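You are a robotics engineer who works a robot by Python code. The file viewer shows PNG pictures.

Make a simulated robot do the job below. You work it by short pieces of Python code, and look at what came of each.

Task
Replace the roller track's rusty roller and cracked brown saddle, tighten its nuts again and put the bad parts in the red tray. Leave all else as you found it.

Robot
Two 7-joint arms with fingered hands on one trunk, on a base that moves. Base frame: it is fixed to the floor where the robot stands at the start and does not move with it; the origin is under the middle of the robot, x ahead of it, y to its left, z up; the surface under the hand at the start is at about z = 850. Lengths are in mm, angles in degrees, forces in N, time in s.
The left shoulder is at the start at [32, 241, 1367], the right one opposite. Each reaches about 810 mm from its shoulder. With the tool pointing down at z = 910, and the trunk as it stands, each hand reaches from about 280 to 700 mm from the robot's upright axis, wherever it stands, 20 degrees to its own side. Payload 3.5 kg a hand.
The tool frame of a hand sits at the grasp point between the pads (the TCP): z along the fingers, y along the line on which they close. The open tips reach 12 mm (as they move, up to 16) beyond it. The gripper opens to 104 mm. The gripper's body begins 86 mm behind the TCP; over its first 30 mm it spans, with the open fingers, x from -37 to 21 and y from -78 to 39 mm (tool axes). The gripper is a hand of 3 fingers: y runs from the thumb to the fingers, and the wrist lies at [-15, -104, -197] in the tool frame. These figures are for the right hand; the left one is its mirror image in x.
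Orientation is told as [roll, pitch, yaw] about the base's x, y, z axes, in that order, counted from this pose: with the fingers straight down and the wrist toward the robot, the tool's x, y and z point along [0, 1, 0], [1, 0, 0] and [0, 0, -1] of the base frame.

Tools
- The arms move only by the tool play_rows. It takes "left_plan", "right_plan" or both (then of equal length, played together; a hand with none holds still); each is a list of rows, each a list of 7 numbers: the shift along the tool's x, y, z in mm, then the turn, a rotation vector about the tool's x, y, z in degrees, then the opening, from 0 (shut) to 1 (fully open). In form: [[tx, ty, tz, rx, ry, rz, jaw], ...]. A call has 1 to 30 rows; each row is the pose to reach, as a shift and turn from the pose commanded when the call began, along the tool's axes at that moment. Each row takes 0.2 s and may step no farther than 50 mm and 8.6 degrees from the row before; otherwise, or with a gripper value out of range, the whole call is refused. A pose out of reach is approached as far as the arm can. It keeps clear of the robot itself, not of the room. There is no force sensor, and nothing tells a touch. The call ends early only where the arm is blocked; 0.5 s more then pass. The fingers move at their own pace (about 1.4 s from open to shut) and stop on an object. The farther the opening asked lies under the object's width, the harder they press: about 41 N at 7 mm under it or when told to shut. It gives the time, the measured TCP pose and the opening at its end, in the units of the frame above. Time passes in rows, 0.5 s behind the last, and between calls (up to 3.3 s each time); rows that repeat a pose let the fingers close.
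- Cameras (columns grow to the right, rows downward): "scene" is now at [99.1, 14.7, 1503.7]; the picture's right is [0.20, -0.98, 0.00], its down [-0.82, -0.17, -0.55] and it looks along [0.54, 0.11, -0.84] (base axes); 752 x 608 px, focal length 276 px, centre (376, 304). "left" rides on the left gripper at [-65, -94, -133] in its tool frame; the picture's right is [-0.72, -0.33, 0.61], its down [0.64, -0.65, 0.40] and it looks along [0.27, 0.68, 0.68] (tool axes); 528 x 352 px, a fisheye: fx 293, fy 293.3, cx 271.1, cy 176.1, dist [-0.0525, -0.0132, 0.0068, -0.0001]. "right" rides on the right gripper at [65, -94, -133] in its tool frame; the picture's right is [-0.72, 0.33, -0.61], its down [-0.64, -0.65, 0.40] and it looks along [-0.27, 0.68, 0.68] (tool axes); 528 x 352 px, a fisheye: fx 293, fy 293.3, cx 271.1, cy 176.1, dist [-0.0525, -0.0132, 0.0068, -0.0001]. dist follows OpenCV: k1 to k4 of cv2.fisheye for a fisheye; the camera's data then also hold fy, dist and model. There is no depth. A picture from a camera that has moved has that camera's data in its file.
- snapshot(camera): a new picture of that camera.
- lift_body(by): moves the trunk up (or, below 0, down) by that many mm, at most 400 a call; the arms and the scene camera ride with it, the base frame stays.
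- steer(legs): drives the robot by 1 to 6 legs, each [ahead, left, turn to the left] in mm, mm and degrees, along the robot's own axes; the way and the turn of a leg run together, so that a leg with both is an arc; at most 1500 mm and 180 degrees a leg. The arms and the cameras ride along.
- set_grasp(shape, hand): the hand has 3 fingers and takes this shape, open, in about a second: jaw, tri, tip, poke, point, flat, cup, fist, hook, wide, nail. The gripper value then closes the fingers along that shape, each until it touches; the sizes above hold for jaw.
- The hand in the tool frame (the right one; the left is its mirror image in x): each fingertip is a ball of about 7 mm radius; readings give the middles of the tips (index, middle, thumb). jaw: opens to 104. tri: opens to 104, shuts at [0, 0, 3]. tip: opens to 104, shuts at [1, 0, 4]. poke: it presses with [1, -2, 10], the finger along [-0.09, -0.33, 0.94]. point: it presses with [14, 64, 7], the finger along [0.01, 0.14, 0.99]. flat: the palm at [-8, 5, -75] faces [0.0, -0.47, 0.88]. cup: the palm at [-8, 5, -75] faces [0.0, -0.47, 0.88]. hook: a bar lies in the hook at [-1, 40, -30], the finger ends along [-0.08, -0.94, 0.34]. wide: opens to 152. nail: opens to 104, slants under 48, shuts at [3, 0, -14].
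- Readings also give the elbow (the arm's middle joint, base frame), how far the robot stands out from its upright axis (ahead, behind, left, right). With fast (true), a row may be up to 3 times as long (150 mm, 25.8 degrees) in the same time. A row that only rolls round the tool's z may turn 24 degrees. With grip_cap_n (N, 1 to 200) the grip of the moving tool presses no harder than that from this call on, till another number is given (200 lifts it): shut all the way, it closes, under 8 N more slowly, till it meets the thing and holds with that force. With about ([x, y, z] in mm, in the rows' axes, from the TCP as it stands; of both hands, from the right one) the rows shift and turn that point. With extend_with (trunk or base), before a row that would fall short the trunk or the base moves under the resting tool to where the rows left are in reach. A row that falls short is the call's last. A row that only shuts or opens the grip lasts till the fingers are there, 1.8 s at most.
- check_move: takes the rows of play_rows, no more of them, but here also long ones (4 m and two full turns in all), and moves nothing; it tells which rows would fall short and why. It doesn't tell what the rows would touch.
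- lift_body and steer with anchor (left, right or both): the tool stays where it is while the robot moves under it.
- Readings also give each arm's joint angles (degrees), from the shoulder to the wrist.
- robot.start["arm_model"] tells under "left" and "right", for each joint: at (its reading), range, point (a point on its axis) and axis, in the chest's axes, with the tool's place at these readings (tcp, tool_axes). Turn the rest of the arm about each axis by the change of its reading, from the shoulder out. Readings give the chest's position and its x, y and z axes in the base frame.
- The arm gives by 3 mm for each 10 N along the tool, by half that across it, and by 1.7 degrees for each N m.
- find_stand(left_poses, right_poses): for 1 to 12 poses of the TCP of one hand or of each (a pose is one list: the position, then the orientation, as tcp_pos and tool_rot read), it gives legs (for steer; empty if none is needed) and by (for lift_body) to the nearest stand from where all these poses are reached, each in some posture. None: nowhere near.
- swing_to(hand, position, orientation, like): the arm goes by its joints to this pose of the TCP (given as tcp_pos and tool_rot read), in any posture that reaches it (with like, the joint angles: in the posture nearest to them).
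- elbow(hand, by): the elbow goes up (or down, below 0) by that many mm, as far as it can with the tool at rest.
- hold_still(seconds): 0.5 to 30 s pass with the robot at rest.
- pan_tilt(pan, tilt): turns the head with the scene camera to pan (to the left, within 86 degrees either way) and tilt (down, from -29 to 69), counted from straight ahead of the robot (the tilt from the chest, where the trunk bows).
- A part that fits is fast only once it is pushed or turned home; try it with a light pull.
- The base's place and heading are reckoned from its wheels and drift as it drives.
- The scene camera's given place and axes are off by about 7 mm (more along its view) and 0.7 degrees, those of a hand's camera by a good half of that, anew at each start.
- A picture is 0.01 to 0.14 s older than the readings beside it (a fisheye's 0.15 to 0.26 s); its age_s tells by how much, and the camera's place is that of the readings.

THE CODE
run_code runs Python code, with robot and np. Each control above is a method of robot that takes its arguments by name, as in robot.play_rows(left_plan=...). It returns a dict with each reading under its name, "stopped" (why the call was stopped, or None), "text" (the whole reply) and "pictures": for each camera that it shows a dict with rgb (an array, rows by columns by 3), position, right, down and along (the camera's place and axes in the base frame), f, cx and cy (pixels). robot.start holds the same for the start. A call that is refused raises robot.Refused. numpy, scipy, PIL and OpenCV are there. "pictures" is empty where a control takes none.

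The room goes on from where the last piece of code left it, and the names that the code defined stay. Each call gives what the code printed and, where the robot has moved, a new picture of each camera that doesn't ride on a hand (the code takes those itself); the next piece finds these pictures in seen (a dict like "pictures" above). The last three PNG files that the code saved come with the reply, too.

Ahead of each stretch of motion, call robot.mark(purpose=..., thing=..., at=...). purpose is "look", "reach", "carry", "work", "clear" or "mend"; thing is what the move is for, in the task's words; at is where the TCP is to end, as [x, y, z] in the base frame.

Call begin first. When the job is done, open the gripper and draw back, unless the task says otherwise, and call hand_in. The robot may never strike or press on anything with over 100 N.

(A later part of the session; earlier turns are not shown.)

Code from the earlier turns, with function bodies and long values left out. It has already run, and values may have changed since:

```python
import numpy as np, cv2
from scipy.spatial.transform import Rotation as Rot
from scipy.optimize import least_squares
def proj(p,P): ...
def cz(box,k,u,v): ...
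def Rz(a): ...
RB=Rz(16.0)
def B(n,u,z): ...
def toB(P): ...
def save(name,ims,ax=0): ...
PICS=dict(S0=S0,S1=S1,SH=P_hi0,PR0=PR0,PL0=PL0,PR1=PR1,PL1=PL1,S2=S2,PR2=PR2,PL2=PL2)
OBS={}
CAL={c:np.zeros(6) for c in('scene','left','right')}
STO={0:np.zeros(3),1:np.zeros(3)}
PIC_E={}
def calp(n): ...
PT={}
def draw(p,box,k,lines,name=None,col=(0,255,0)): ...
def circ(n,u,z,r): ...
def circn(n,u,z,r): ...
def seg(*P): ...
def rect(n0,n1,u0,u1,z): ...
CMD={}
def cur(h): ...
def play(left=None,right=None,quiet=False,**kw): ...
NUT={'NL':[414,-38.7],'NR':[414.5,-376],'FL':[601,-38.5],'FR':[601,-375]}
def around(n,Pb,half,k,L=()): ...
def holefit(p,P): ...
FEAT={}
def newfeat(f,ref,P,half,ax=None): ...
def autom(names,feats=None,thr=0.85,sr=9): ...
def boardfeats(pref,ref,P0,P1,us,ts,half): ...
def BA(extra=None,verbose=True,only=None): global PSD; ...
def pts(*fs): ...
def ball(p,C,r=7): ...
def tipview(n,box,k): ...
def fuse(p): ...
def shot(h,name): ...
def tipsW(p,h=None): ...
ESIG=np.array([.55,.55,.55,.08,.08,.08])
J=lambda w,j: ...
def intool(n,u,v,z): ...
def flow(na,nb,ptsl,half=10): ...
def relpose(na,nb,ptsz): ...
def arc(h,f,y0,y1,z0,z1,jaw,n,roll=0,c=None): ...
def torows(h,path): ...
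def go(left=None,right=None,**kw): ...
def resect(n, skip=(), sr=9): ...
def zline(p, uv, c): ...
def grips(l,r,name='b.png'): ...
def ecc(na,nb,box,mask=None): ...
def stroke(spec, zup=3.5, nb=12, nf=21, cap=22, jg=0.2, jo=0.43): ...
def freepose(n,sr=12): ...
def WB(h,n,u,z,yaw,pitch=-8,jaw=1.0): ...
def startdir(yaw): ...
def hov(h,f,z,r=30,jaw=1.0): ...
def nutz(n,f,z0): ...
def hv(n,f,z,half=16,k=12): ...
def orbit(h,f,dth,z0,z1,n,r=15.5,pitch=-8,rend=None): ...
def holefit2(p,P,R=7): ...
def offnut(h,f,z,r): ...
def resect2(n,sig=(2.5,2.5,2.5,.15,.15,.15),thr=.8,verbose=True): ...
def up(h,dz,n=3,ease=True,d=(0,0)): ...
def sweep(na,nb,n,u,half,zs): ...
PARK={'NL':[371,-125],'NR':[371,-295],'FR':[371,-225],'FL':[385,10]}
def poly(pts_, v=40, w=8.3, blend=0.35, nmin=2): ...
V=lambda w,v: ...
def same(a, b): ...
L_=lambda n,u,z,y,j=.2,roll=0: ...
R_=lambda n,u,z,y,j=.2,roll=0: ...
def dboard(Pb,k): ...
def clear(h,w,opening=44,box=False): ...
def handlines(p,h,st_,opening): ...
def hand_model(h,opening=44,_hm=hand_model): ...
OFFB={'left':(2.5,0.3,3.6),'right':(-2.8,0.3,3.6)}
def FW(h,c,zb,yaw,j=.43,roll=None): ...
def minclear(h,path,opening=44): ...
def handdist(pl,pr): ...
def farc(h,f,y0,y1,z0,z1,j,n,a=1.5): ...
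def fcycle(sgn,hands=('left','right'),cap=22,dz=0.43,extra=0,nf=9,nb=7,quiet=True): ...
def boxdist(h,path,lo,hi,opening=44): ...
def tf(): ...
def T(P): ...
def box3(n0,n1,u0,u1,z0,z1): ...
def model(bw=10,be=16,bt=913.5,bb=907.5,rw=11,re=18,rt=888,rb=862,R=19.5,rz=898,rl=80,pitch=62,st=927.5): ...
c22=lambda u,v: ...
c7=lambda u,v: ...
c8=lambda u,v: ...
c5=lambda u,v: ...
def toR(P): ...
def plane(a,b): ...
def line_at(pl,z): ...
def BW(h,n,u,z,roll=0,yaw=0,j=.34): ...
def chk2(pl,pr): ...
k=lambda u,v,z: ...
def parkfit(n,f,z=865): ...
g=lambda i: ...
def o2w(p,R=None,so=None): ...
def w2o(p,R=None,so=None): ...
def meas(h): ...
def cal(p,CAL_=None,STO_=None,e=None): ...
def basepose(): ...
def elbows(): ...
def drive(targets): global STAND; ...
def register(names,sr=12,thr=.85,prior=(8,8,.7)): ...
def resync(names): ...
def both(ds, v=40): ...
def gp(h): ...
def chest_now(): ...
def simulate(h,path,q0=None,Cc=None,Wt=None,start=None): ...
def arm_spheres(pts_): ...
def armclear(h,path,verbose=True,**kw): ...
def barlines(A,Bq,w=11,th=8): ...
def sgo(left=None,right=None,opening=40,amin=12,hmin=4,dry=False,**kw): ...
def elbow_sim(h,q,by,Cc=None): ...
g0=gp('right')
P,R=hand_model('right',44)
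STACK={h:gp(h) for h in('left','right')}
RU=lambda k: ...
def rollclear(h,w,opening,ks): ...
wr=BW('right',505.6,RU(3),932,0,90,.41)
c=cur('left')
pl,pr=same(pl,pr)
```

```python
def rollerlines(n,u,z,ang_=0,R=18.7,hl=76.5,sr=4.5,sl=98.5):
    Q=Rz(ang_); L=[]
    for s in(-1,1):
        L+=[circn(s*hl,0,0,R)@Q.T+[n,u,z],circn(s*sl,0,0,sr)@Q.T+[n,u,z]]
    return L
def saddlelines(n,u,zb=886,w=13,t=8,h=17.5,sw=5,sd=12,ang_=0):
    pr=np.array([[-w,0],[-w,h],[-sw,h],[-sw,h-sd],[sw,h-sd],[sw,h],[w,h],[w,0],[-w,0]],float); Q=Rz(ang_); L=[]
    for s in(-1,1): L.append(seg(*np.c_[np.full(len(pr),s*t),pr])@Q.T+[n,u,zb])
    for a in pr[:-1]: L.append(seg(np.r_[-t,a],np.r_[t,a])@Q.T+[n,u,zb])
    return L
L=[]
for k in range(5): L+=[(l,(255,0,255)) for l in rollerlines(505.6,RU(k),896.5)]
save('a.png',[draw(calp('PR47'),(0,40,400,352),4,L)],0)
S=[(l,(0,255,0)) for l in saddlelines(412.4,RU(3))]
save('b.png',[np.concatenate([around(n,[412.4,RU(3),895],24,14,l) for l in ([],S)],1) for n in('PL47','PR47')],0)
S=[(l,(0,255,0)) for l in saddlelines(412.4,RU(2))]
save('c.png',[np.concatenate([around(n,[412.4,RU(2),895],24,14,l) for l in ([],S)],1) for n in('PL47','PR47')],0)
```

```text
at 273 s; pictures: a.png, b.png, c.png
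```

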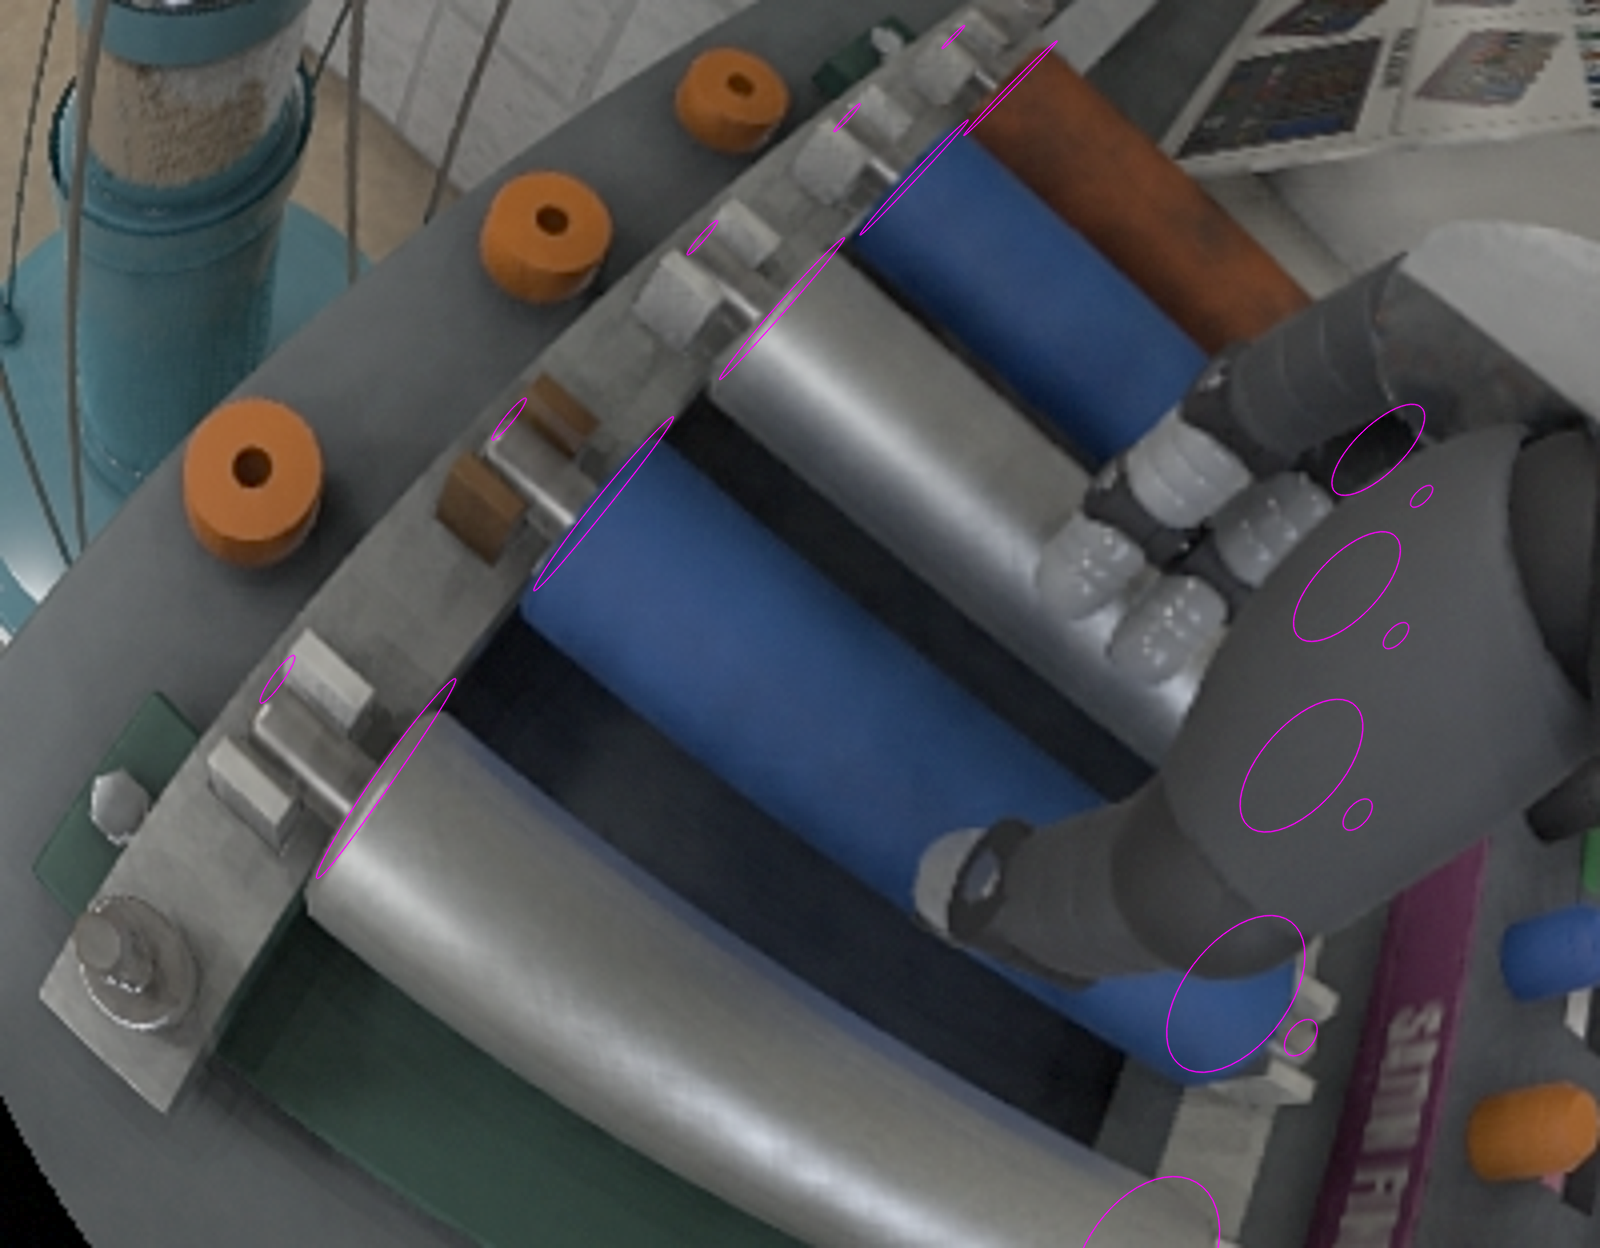

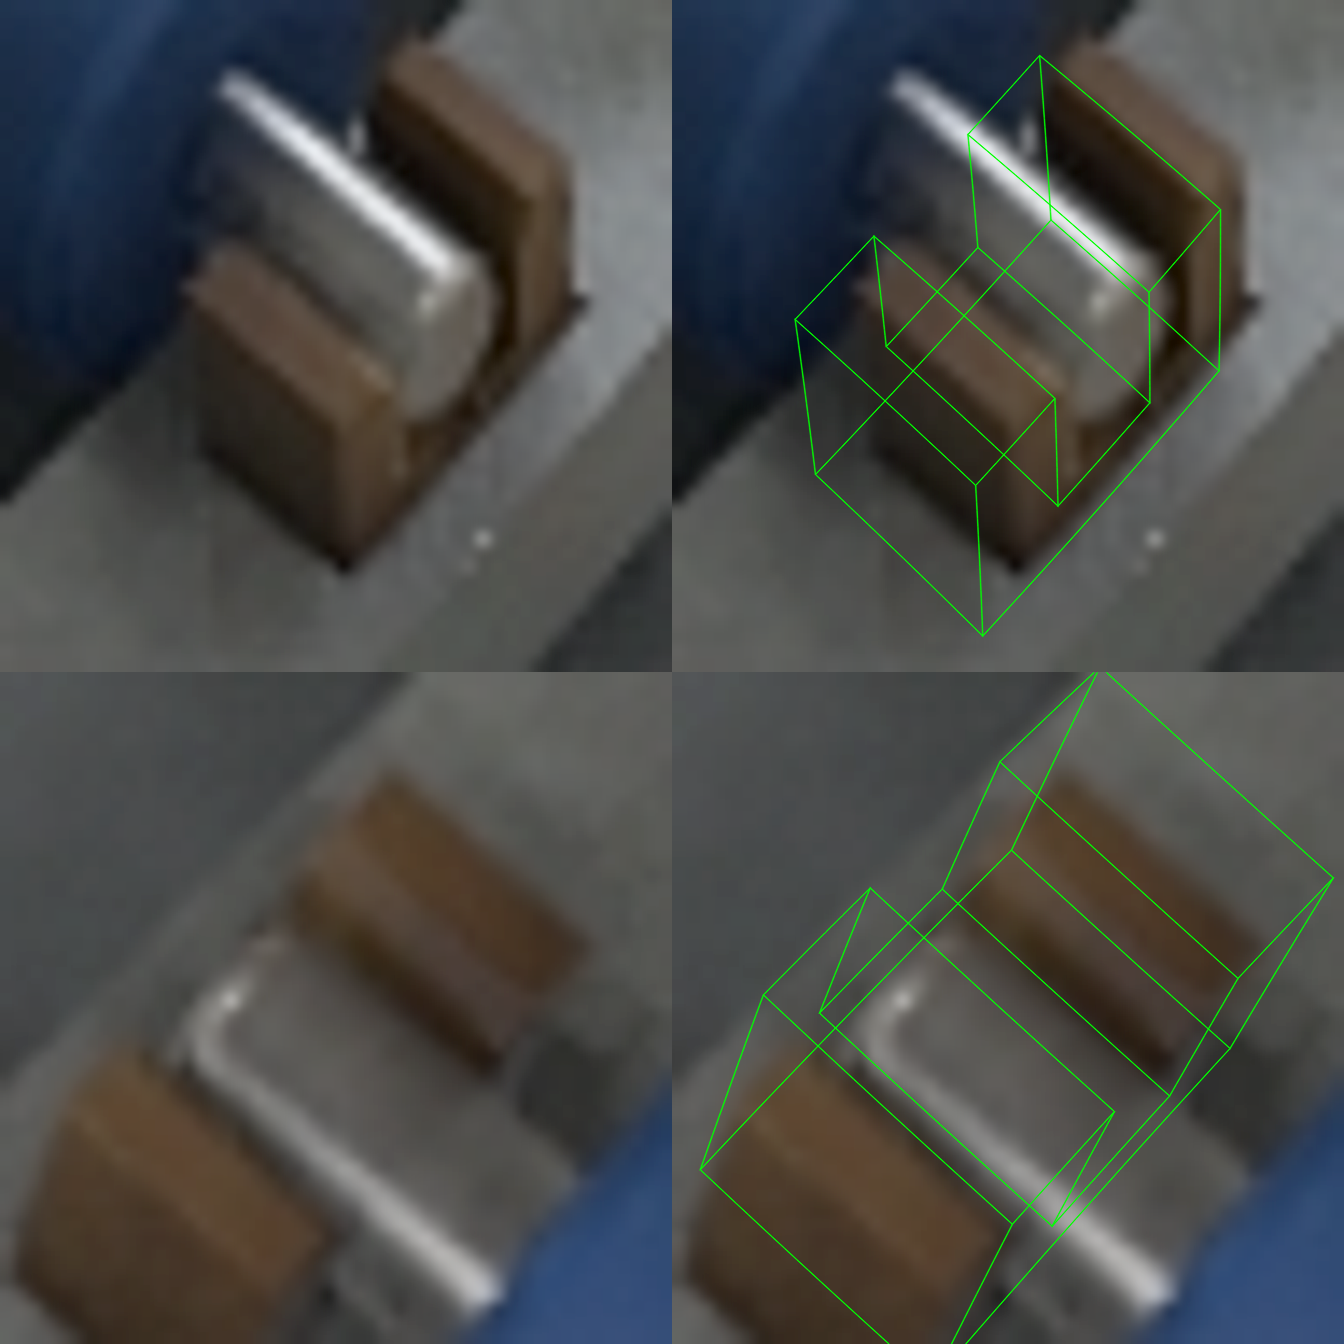

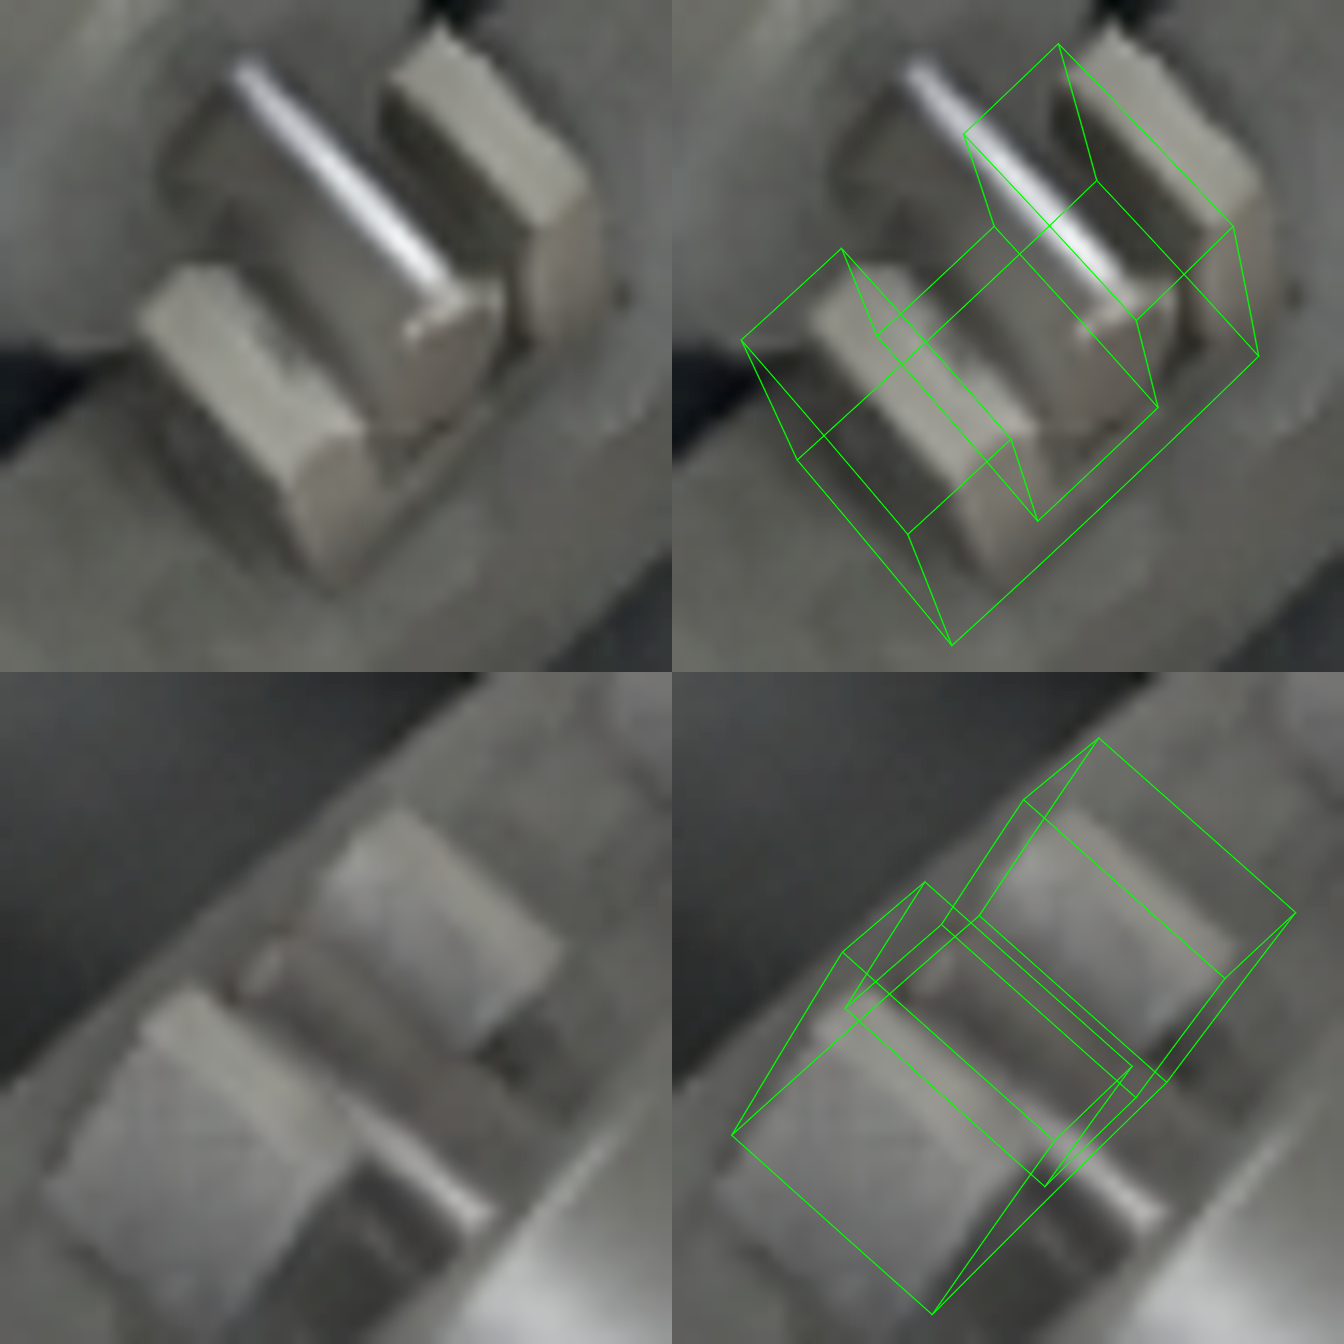

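```python
print({k:toB(v).round(1).tolist() for k,v in PT.items()}); print(basepose(),STO)
L=[circ(*NUT[f][:2],926.5,3.5) for f in NUT]+[circ(*NUT[f][:2],903.5,8) for f in NUT]+[circ(*PARK[f][:2],865,14.5) for f in PARK]+[rect(400.4,424.4,-395.5,-25.5,886)]
save('a.png',[draw(calp('PR47'),(0,0,400,352),4,L)],0)
save('b.png',[draw(calp('PL47'),(228,0,528,352),4,L)],0)
```

```text
{'FL': [598.8, -42.1, 926.4], 'FR': [599.2, -378.5, 926.8], 'LBR': [483.7, -6.5, 852.9], 'LTR': [634.2, -6.0, 1114.2], 'Lf': [674.2, -6.2, 853.4], 'NL': [412.2, -42.4, 926.1], 'NR': [412.5, -379.3, 926.5], 'RBL': [367.7, -465.3, 861.5], 'RTL': [521.9, -471.0, 1112.1], 'Rf': [560.4, -468.7, 853.9], 'bL': [389.4, -60.5, 864.4], 'bR': [389.1, -360.4, 865.0], 'ring': [699.6, -463.4, 882.8], 'ky': [742.9, -465.0, 883.1], 'kw': [742.4, -410.9, 883.8], 'kg': [742.7, -357.2, 883.5], 'kp': [744.0, -248.8, 884.5], 'kw2': [746.0, -194.7, 882.8], 'kgr': [744.5, -141.1, 884.3], 'lb01': [550.1, 42.5, 972.7], 'lb02': [595.3, 42.8, 1050.3], 'lb11': [553.7, 127.8, 970.5], 'lb12': [595.2, 122.3, 1050.6], 'rb00': [408.0, -522.8, 924.9], 'rb01': [467.2, -524.0, 1025.5], 'rb02': [504.0, -522.4, 1090.0], 'rb10': [406.7, -625.3, 923.2], 'rb11': [466.6, -622.7, 1026.3], 'rb12': [503.1, -620.3, 1090.8], 'rb20': [406.4, -725.2, 923.6], 'rb21': [466.3, -721.7, 1026.7], 'rb22': [504.2, -721.4, 1089.1]}
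(np.float64(63.3), np.float64(-84.8), np.float64(-0.34)) {0: array([ 3.68102713, -5.67707477, -0.50174958]), 1: array([0., 0., 0.]), 2: array([ 0.10386735, -0.7022141 , -0.03652106])}
at 273 s; pictures: a.png, b.png
```

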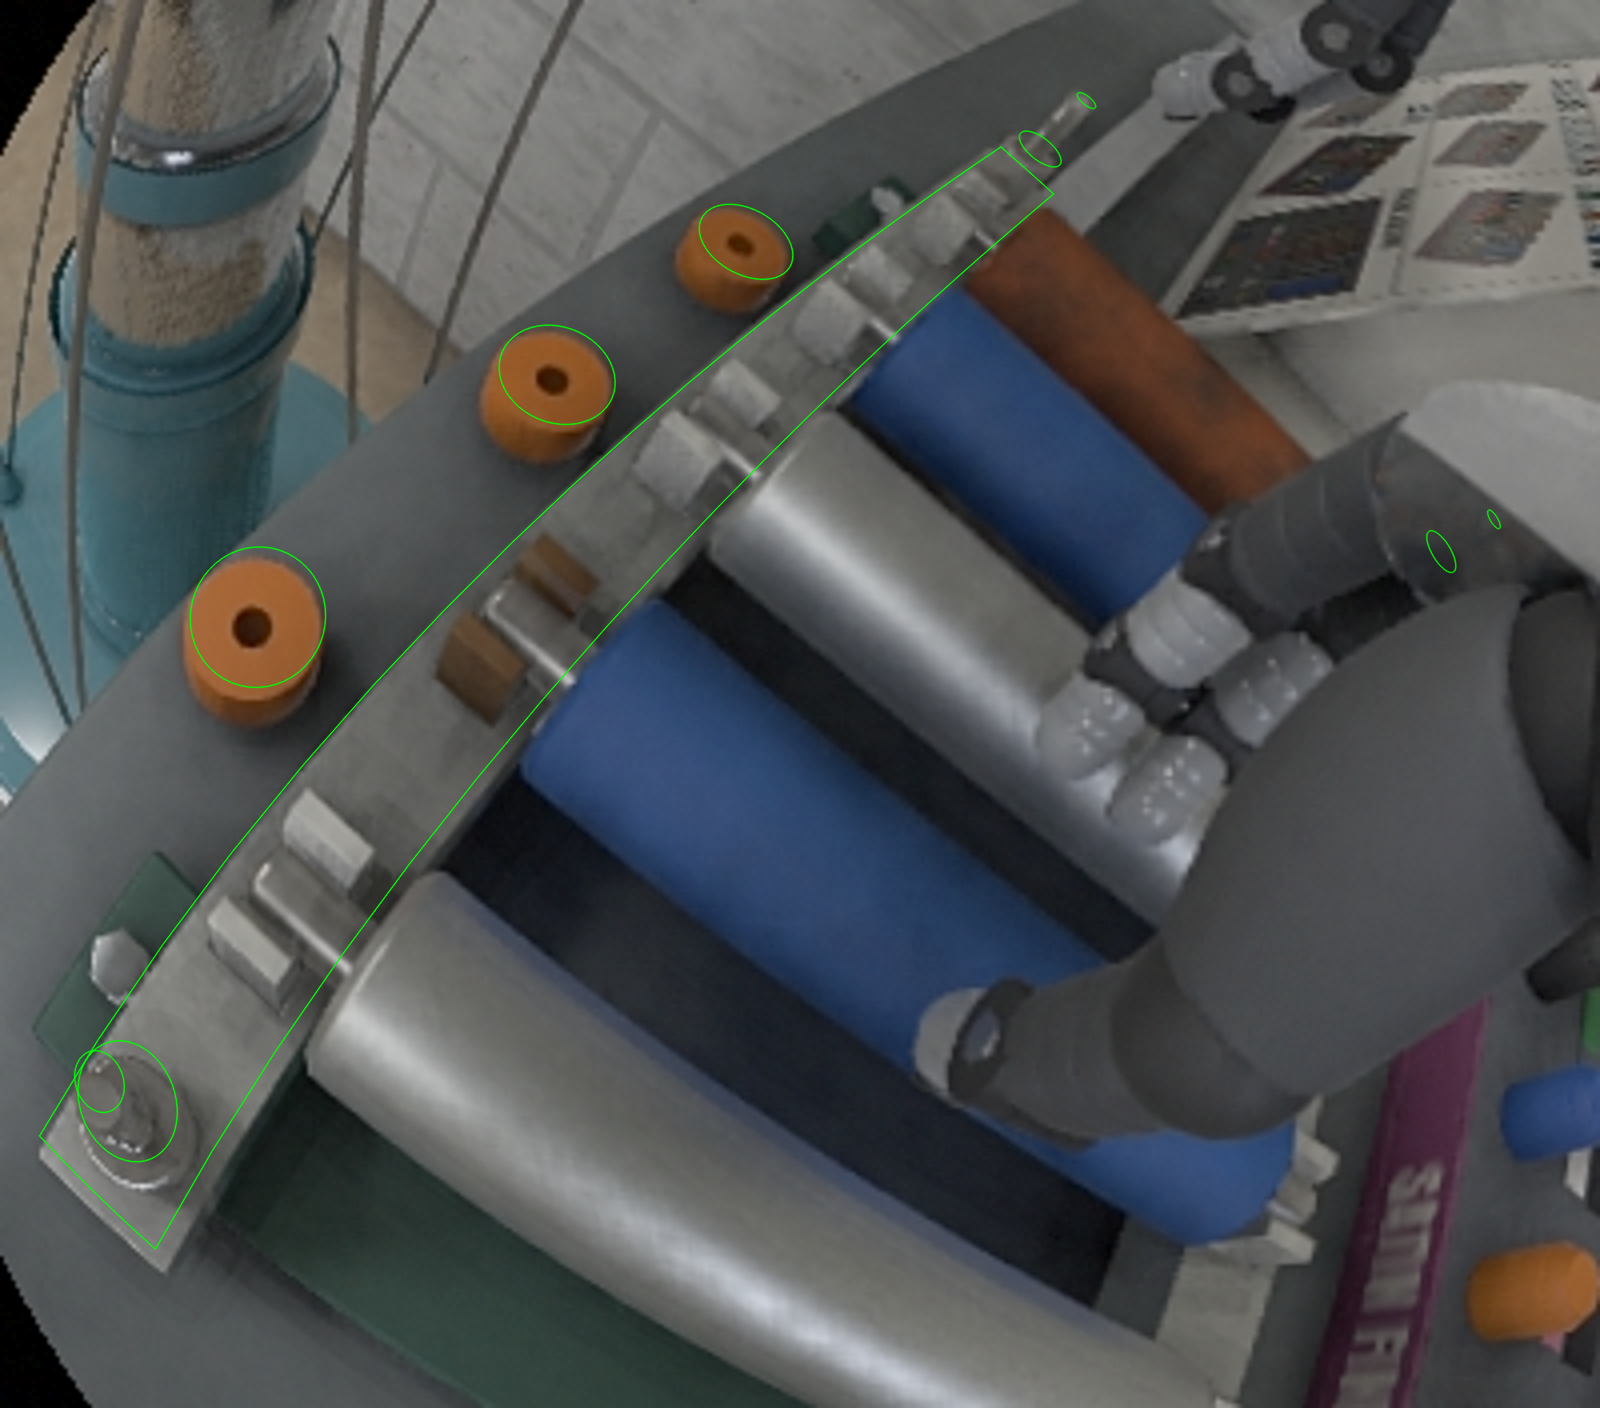

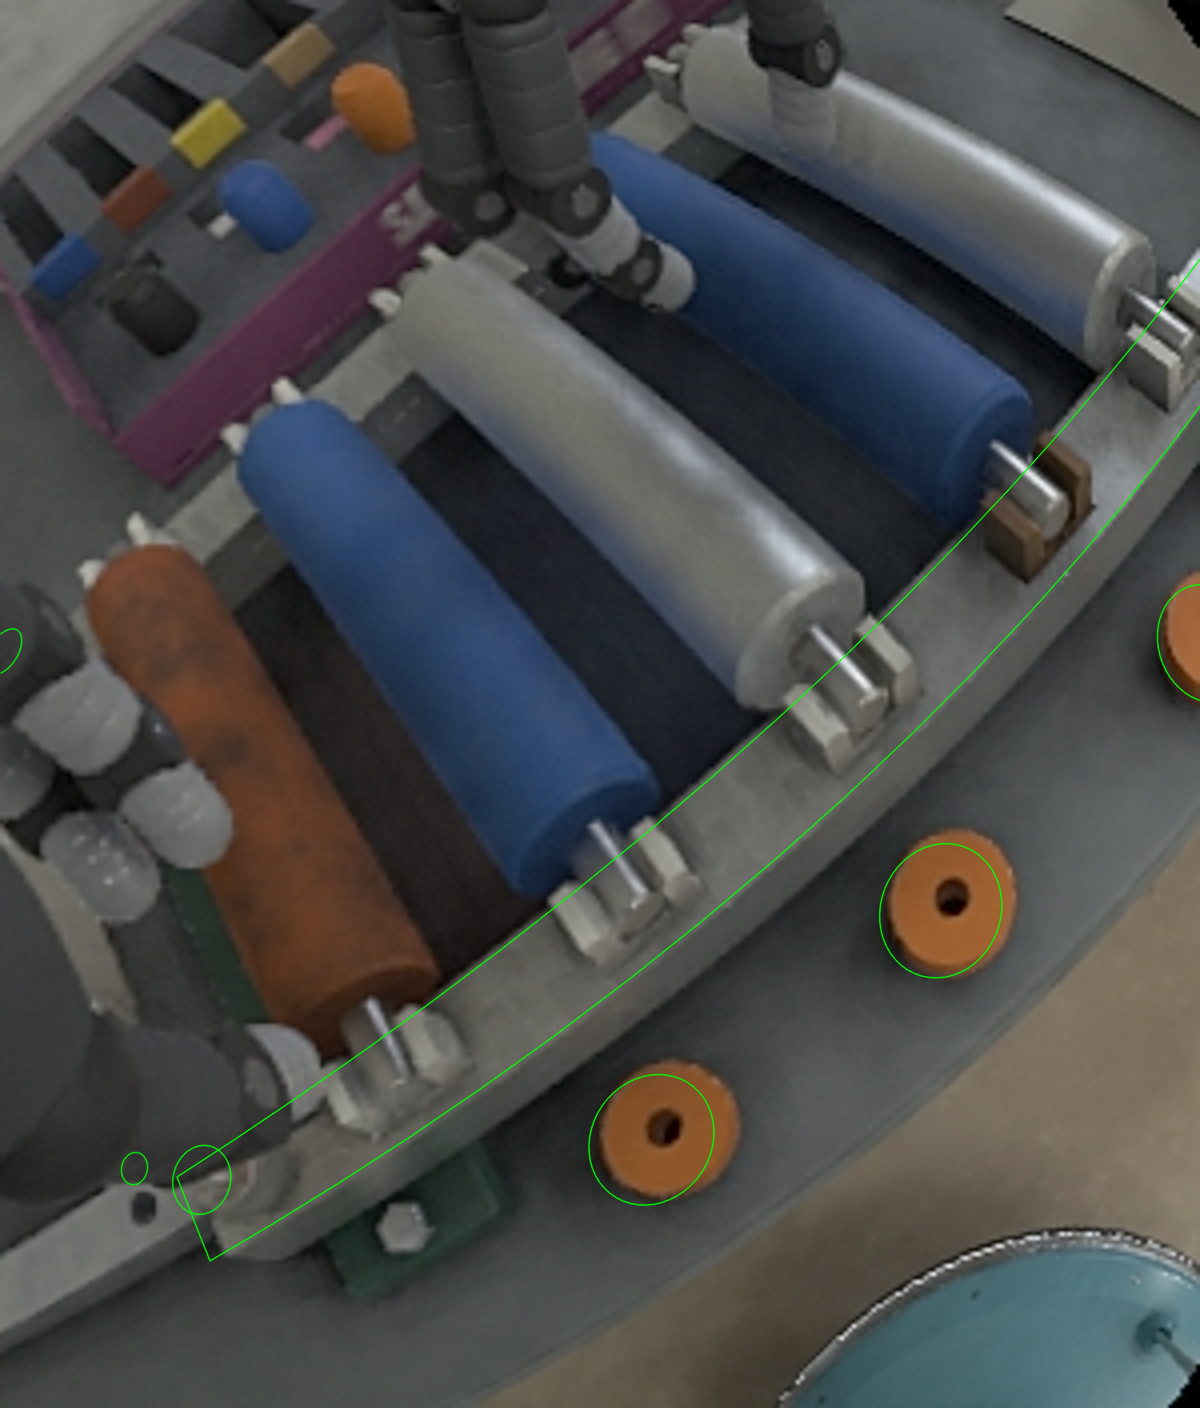

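```python
print(FEAT.keys(),PARK,ESIG, {k:np.round(v,2) for k,v in CAL.items()})
for n in('PL47','PR47'): resect2(n)
```

```text
dict_keys(['ky', 'kw', 'kg', 'kp', 'kw2', 'kgr', 'ring', 'bL', 'bR', 'lb01', 'lb02', 'lb11', 'lb12', 'rb00', 'rb01', 'rb02', 'rb10', 'rb11', 'rb12', 'rb20', 'rb21', 'rb22']) {'NL': [373.8, -125], 'NR': [368.5, -296.6], 'FR': [374.2, -447.3], 'FL': [372.7, -204.4]} [0.55 0.55 0.55 0.08 0.08 0.08] {'scene': array([ 1.93, -0.75,  7.74, -0.85,  0.26,  0.15]), 'left': array([ 0.52, -3.17, -2.19, -0.14, -0.08, -0.22]), 'right': array([ 0.19,  6.36, -1.64, -0.42,  0.09, -0.11])}
PL47 ['bL'] cam shift B [-0.8  3.   1. ] [-0.03 -0.03  0.02] res 0.03
PR47 ['kw2', 'kgr'] cam shift B [ 1.1  2.  -2.3] [-0.   -0.01  0.04] res 0.63
at 273 s; pictures: none, as the robot has not moved
```

```python
PARKED=set(PARK)
def tool_of(n):
    p=calp(n); h=p['cam']; q=cal(PICS[n]); t,Rt=q['tool']
    A=np.array([p['right'],p['down'],p['along']]).T; A0=np.array([q['right'],q['down'],q['along']]).T; D=A@A0.T
    return D@(t-q['position'])+p['position'],D@Rt
def locate(n,extra=(),sig=(2.5,2.5,1.0,.15,.15,.15),thr=.8,parks=True,verbose=True):
    PIC_E.pop(n,None); p0=cal(PICS[n]); Rc=np.array([p0['right'],p0['down'],p0['along']]).T
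    for rep in range(2):
        autom([n],thr=thr); ob=[(f,PT[f],o[0]) for (m,f),o in OBS.items() if m==n and f in PT]
        for f,_,_ in ob: del OBS[(n,f)]
        if parks:
            for f in PARKED:
                P=B(*PARK[f],865); uv=holefit(calp(n),P)
                if uv is not None: ob.append(('p'+f,P,uv))
        ob+=[(f,B(*P),np.array(uv)) for f,P,uv in extra]
        if not ob: print(n,'no landmarks'); return
        P=np.array([o[1] for o in ob]); uv=np.array([o[2] for o in ob])
        s=least_squares(lambda e:np.r_[((proj(cal(PICS[n],e=e),P)-uv)/.35).ravel(),np.r_[RB.T@Rc@e[:3],e[3:]]/np.array(sig)],np.zeros(6),loss='soft_l1',f_scale=2); PIC_E[n]=s.x
    h=PICS[n]['cam']; t,Rt=tool_of(n); res=np.abs(s.fun[:-6]*.35).reshape(-1,2).max(1)
    if verbose: print(n,{o[0]:round(float(r),1) for o,r in zip(ob,res)},'\n   true tool - reading',toB(t-p0['tool'][0]).round(1),' true - CMD',toB(t-CMD[h][0]).round(1),np.degrees(RB.T@Rot.from_matrix(Rt@CMD[h][1].T).as_rotvec()).round(2),'ball',toB(t+Rt@OFFB[h]).round(1))
    return toB(t-CMD[h][0])
for n in('PL47','PR47'): locate(n)
```

```text
PL47 {'bL': 0.1, 'pFL': 0.1, 'pNL': 0.2} 
   true tool - reading [-0.4  3.7  0.2]  true - CMD [-0.9  4.  -0.3] [ 0.17 -0.19 -0.02] ball [411.1 -96.  974.8]
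PR47 {'kw2': 0.5, 'kgr': 0.8, 'pFL': 0.1, 'pNR': 0.1, 'pNL': 0.2} 
   true tool - reading [-0.6  2.1 -0.5]  true - CMD [-0.6  0.4 -1.5] [ 0.29  0.28 -0.41] ball [ 505.  -271.1  930.5]
at 273 s; pictures: none, as the robot has not moved
```

```python
def zpt(n,Pb,half,k,x,y,e=None):
    uv=proj(cal(PICS[n],e=e),B(*Pb)).round().astype(int); return cz((uv[0]-half,uv[1]-half),k,x,y)
Pb=[412.4,RU(3),895]
obsL={(1,1,1):(185,285),(1,.5,1):(230,245),(-1,.5,1):(400,385),(-1,1,1):(335,430),(1,-.5,1):(370,85),(1,-1,1):(410,35),(-1,-1,1):(570,160),(-1,-.5,1):(530,205),(-1,1,0):(345,570),(-1,-1,0):(583,305)}
obsR={(-1,-1,1):(75,423),(-1,-.5,1):(125,373),(1,-.5,1):(325,563),(1,-1,1):(275,618),(-1,.5,1):(345,153),(-1,1,1):(395,103),(1,1,1):(585,273),(1,.5,1):(540,323),(-1,-1,0):(15,590)}
ob=[('PL47',k,zpt('PL47',Pb,24,14,*v)) for k,v in obsL.items()]+[('PR47',k,zpt('PR47',Pb,24,14,*v)) for k,v in obsR.items()]
def f(x):
    n,u,zt,zb,t,w,sw=x
    return np.concatenate([proj(calp(nm),B(n+k[0]*t,u+np.sign(k[1])*(w if abs(k[1])==1 else sw),zt if k[2] else zb))-uv for nm,k,uv in ob])
s=least_squares(f,[412,-271,903,886,7,13,7],loss='soft_l1'); print(s.x.round(1),np.abs(s.fun).max())
n_,u_,zt_,zb_,t_,w_,sw_=s.x
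S=[(l,(0,255,0)) for l in saddlelines(n_,u_,zb_,w_,t_,zt_-zb_,sw_,12)]
save('b.png',[np.concatenate([around(n,[412.4,RU(k),895],24,12,[(l,(0,255,0)) for l in saddlelines(n_,u_+(3-k)*61,zb_,w_,t_,zt_-zb_,sw_,12)]) for k in (3,2)],1) for n in('PL47','PR47')],0)
L=[]
for k in range(5): L+=[(l,(255,0,255)) for l in rollerlines(505.6,RU(k),896.5)]
save('a.png',[draw(calp('PR47'),(0,40,400,352),3,L),draw(calp('PL47'),(128,0,528,312),3,L)],0)
```

```text
[ 412.6 -273.   901.3  885.1    6.7   12.7    8.4] 1.4704369220539206
at 273 s; pictures: b.png, a.png
```

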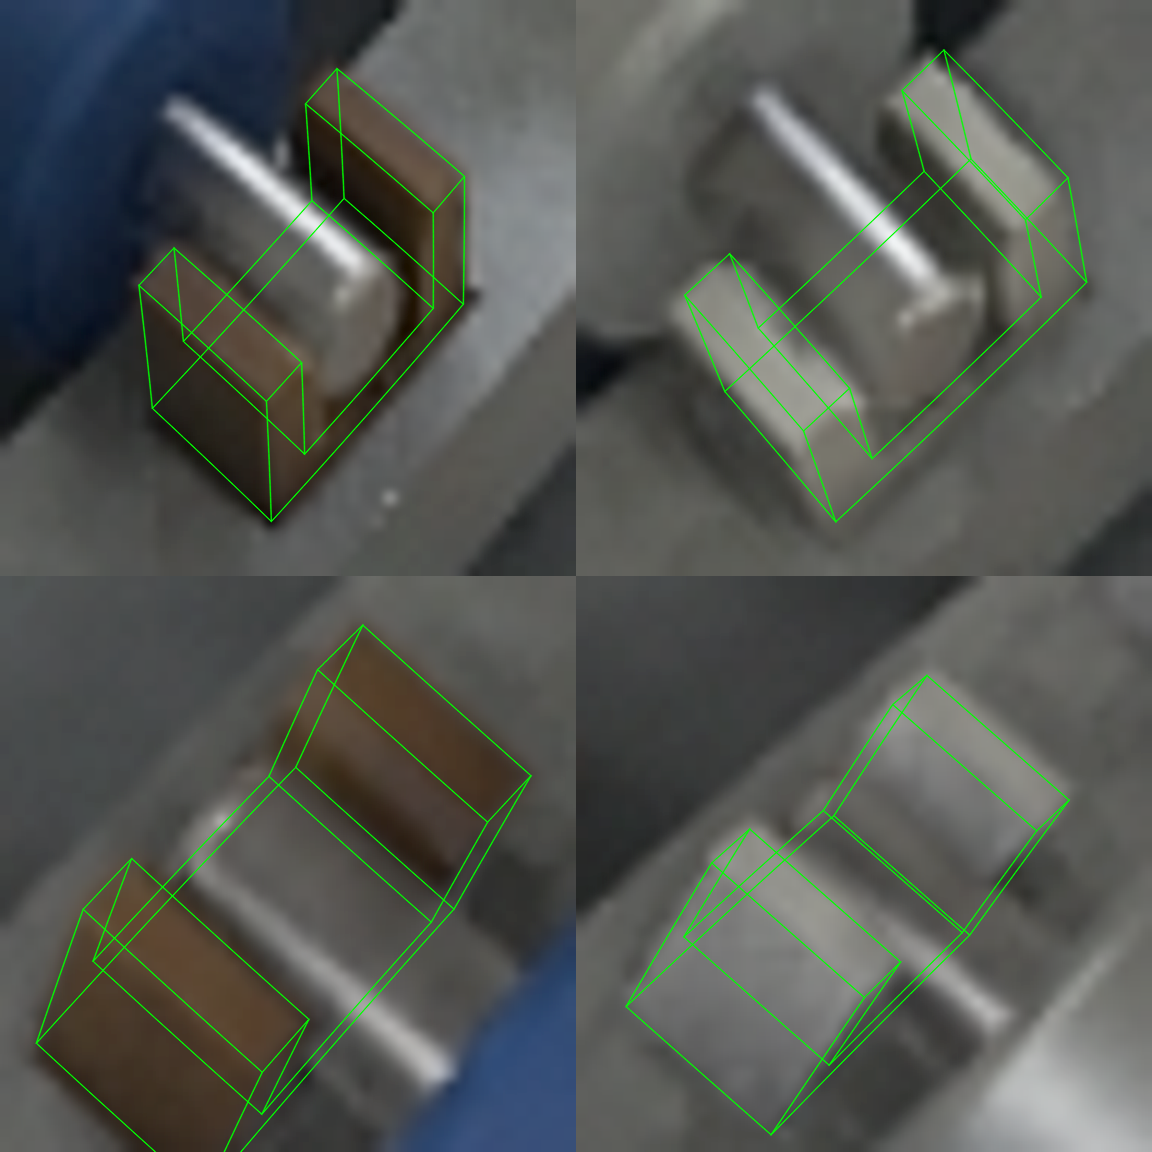

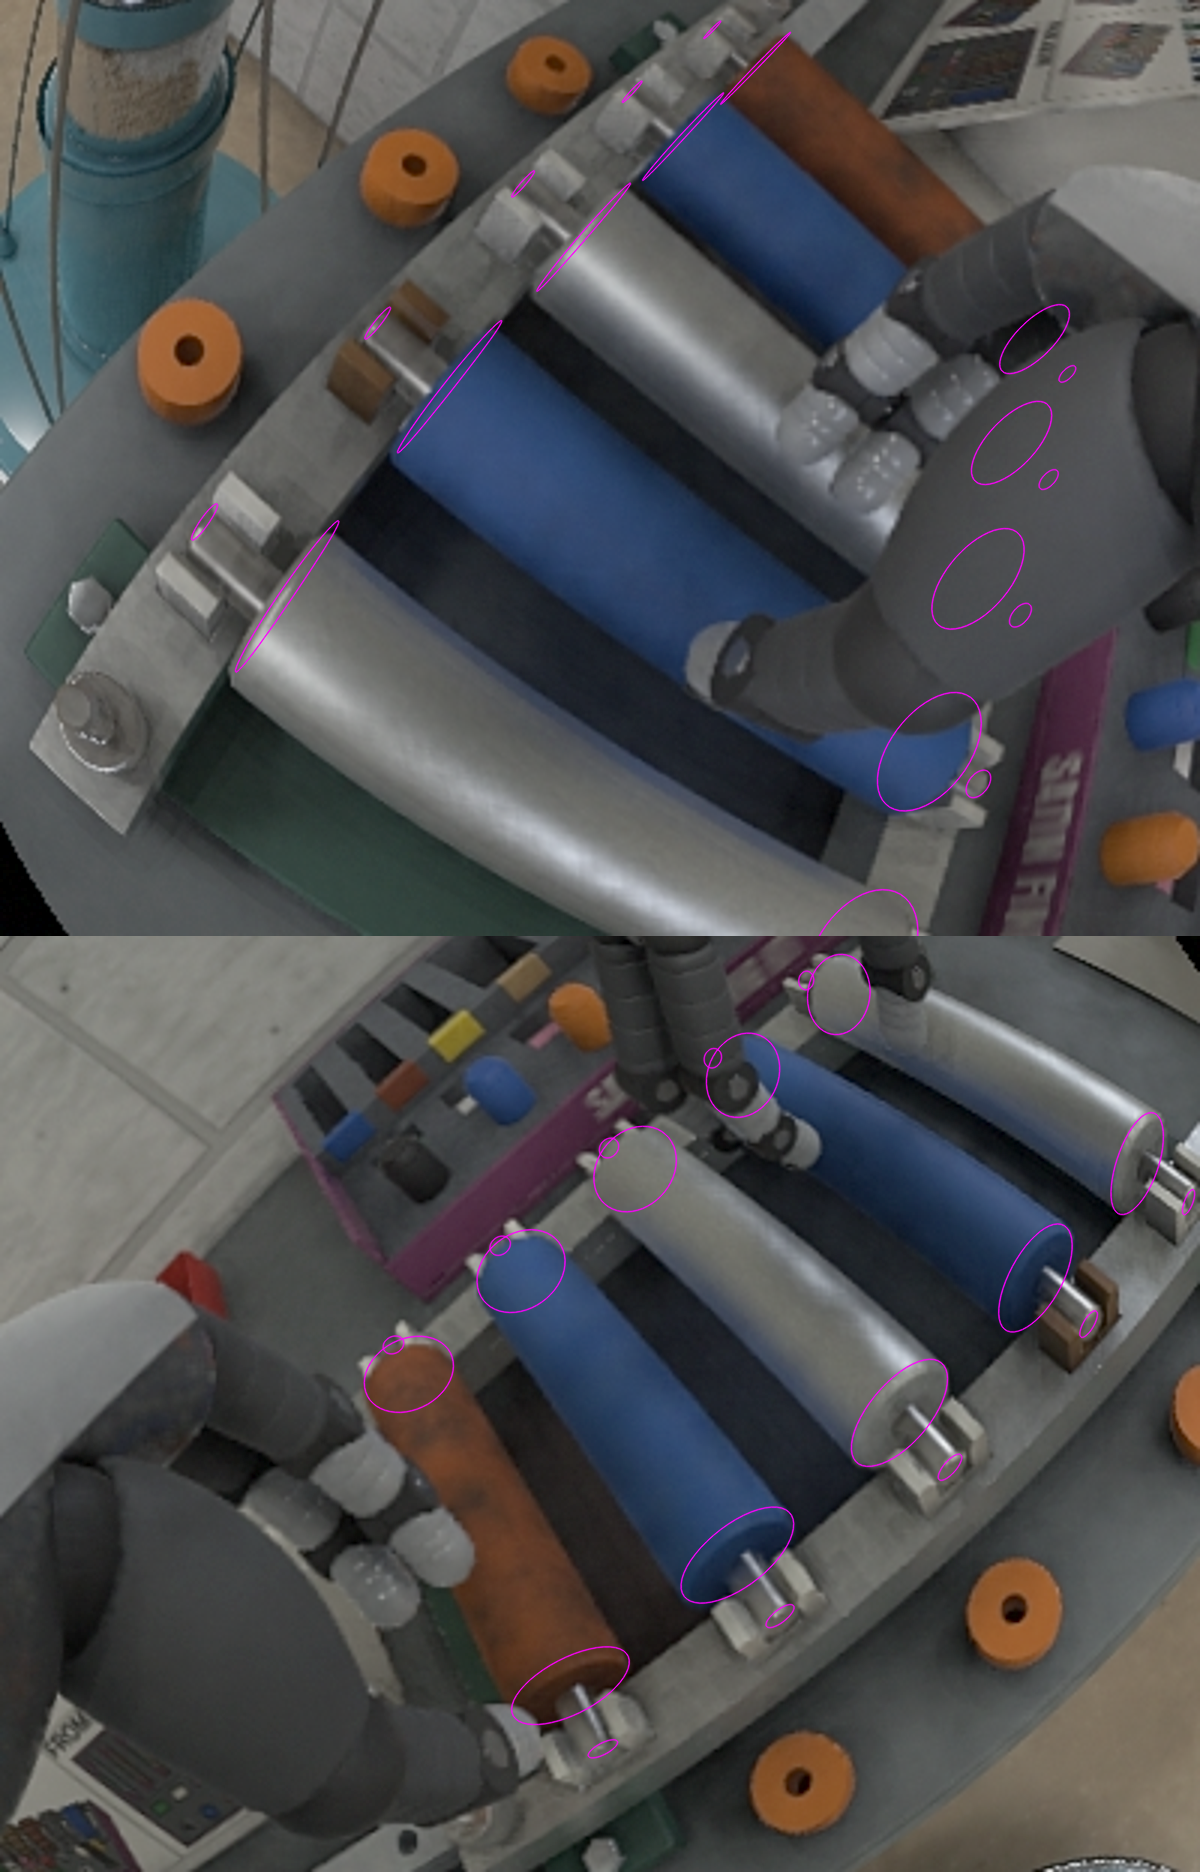

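```python
RU=lambda k:-210.7+62*(2-k); RZ=895.3; RN=505.5
def setcmd(h,n):
    # take the located true position as the commanded one (rows are relative, so this re-anchors the frame)
    t,Rt=tool_of(n); CMD[h]=(t.copy(),CMD[h][1])
setcmd('right','PR47'); setcmd('left','PL47')
w=BW('right',RN,RU(3),RZ+0.7,0,90,.41)
pr=poly([cur('right'),BW('right',RN,RU(3),918,0,90,.41),V(w,14)],v=14)
play(None,pr+[J(w,.26)],grip_cap_n=30)
shot('right','PR48'); locate('PR48')
robot.mark(purpose='carry',thing='blue roller over the cracked saddle',at=B(RN,RU(3),935).tolist())
play(None,up('right',30,4))
shot('right','PR49'); shot('left','PL49'); locate('PR49')
save('c.png',[draw(calp(n),(0,0,528,352),2,[]) for n in('PR49','PL49')],0)
```

```text
t 275.5
  right B [ 502.1 -273.8  899.9] rot [-0.1 -0.2 89.9] err [-0.6 -0.8  0.3] [ 0.2  -0.1  -0.14] w 31.0 tips [[7.1, 23.9, 4.2], [-11.1, 24.2, 3.3], [0.6, -21.5, 3.5]]
PR48 {'kw2': 0.4, 'pFL': 0.3, 'pNR': 0.1, 'pNL': 0.6} 
   true tool - reading [ 0.7 -0.  -1.4]  true - CMD [-0.1 -0.9 -0.9] [ 0.16 -0.12  0.  ] ball [ 505.4 -273.5  895.1]
t 276.6
  right B [ 503.2 -275.2  931.1] rot [-0.1 -0.2 89.9] err [ 0.5 -2.2  1.5] [ 0.2  -0.1  -0.14] w 31.2 tips [[5.7, 23.8, 4.5], [-10.9, 24.5, 4.1], [0.8, -23.7, 2.5]]
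PR49 {'kw2': 0.5, 'pFL': 0.3, 'pNR': 0.2, 'pNL': 0.4} 
   true tool - reading [ 0.2  1.  -5.7]  true - CMD [ 0.7 -0.7 -3.7] [ 0.15 -0.1   0.01] ball [ 506.3 -273.4  922.3]
at 277 s; pictures: scene, c.png
```

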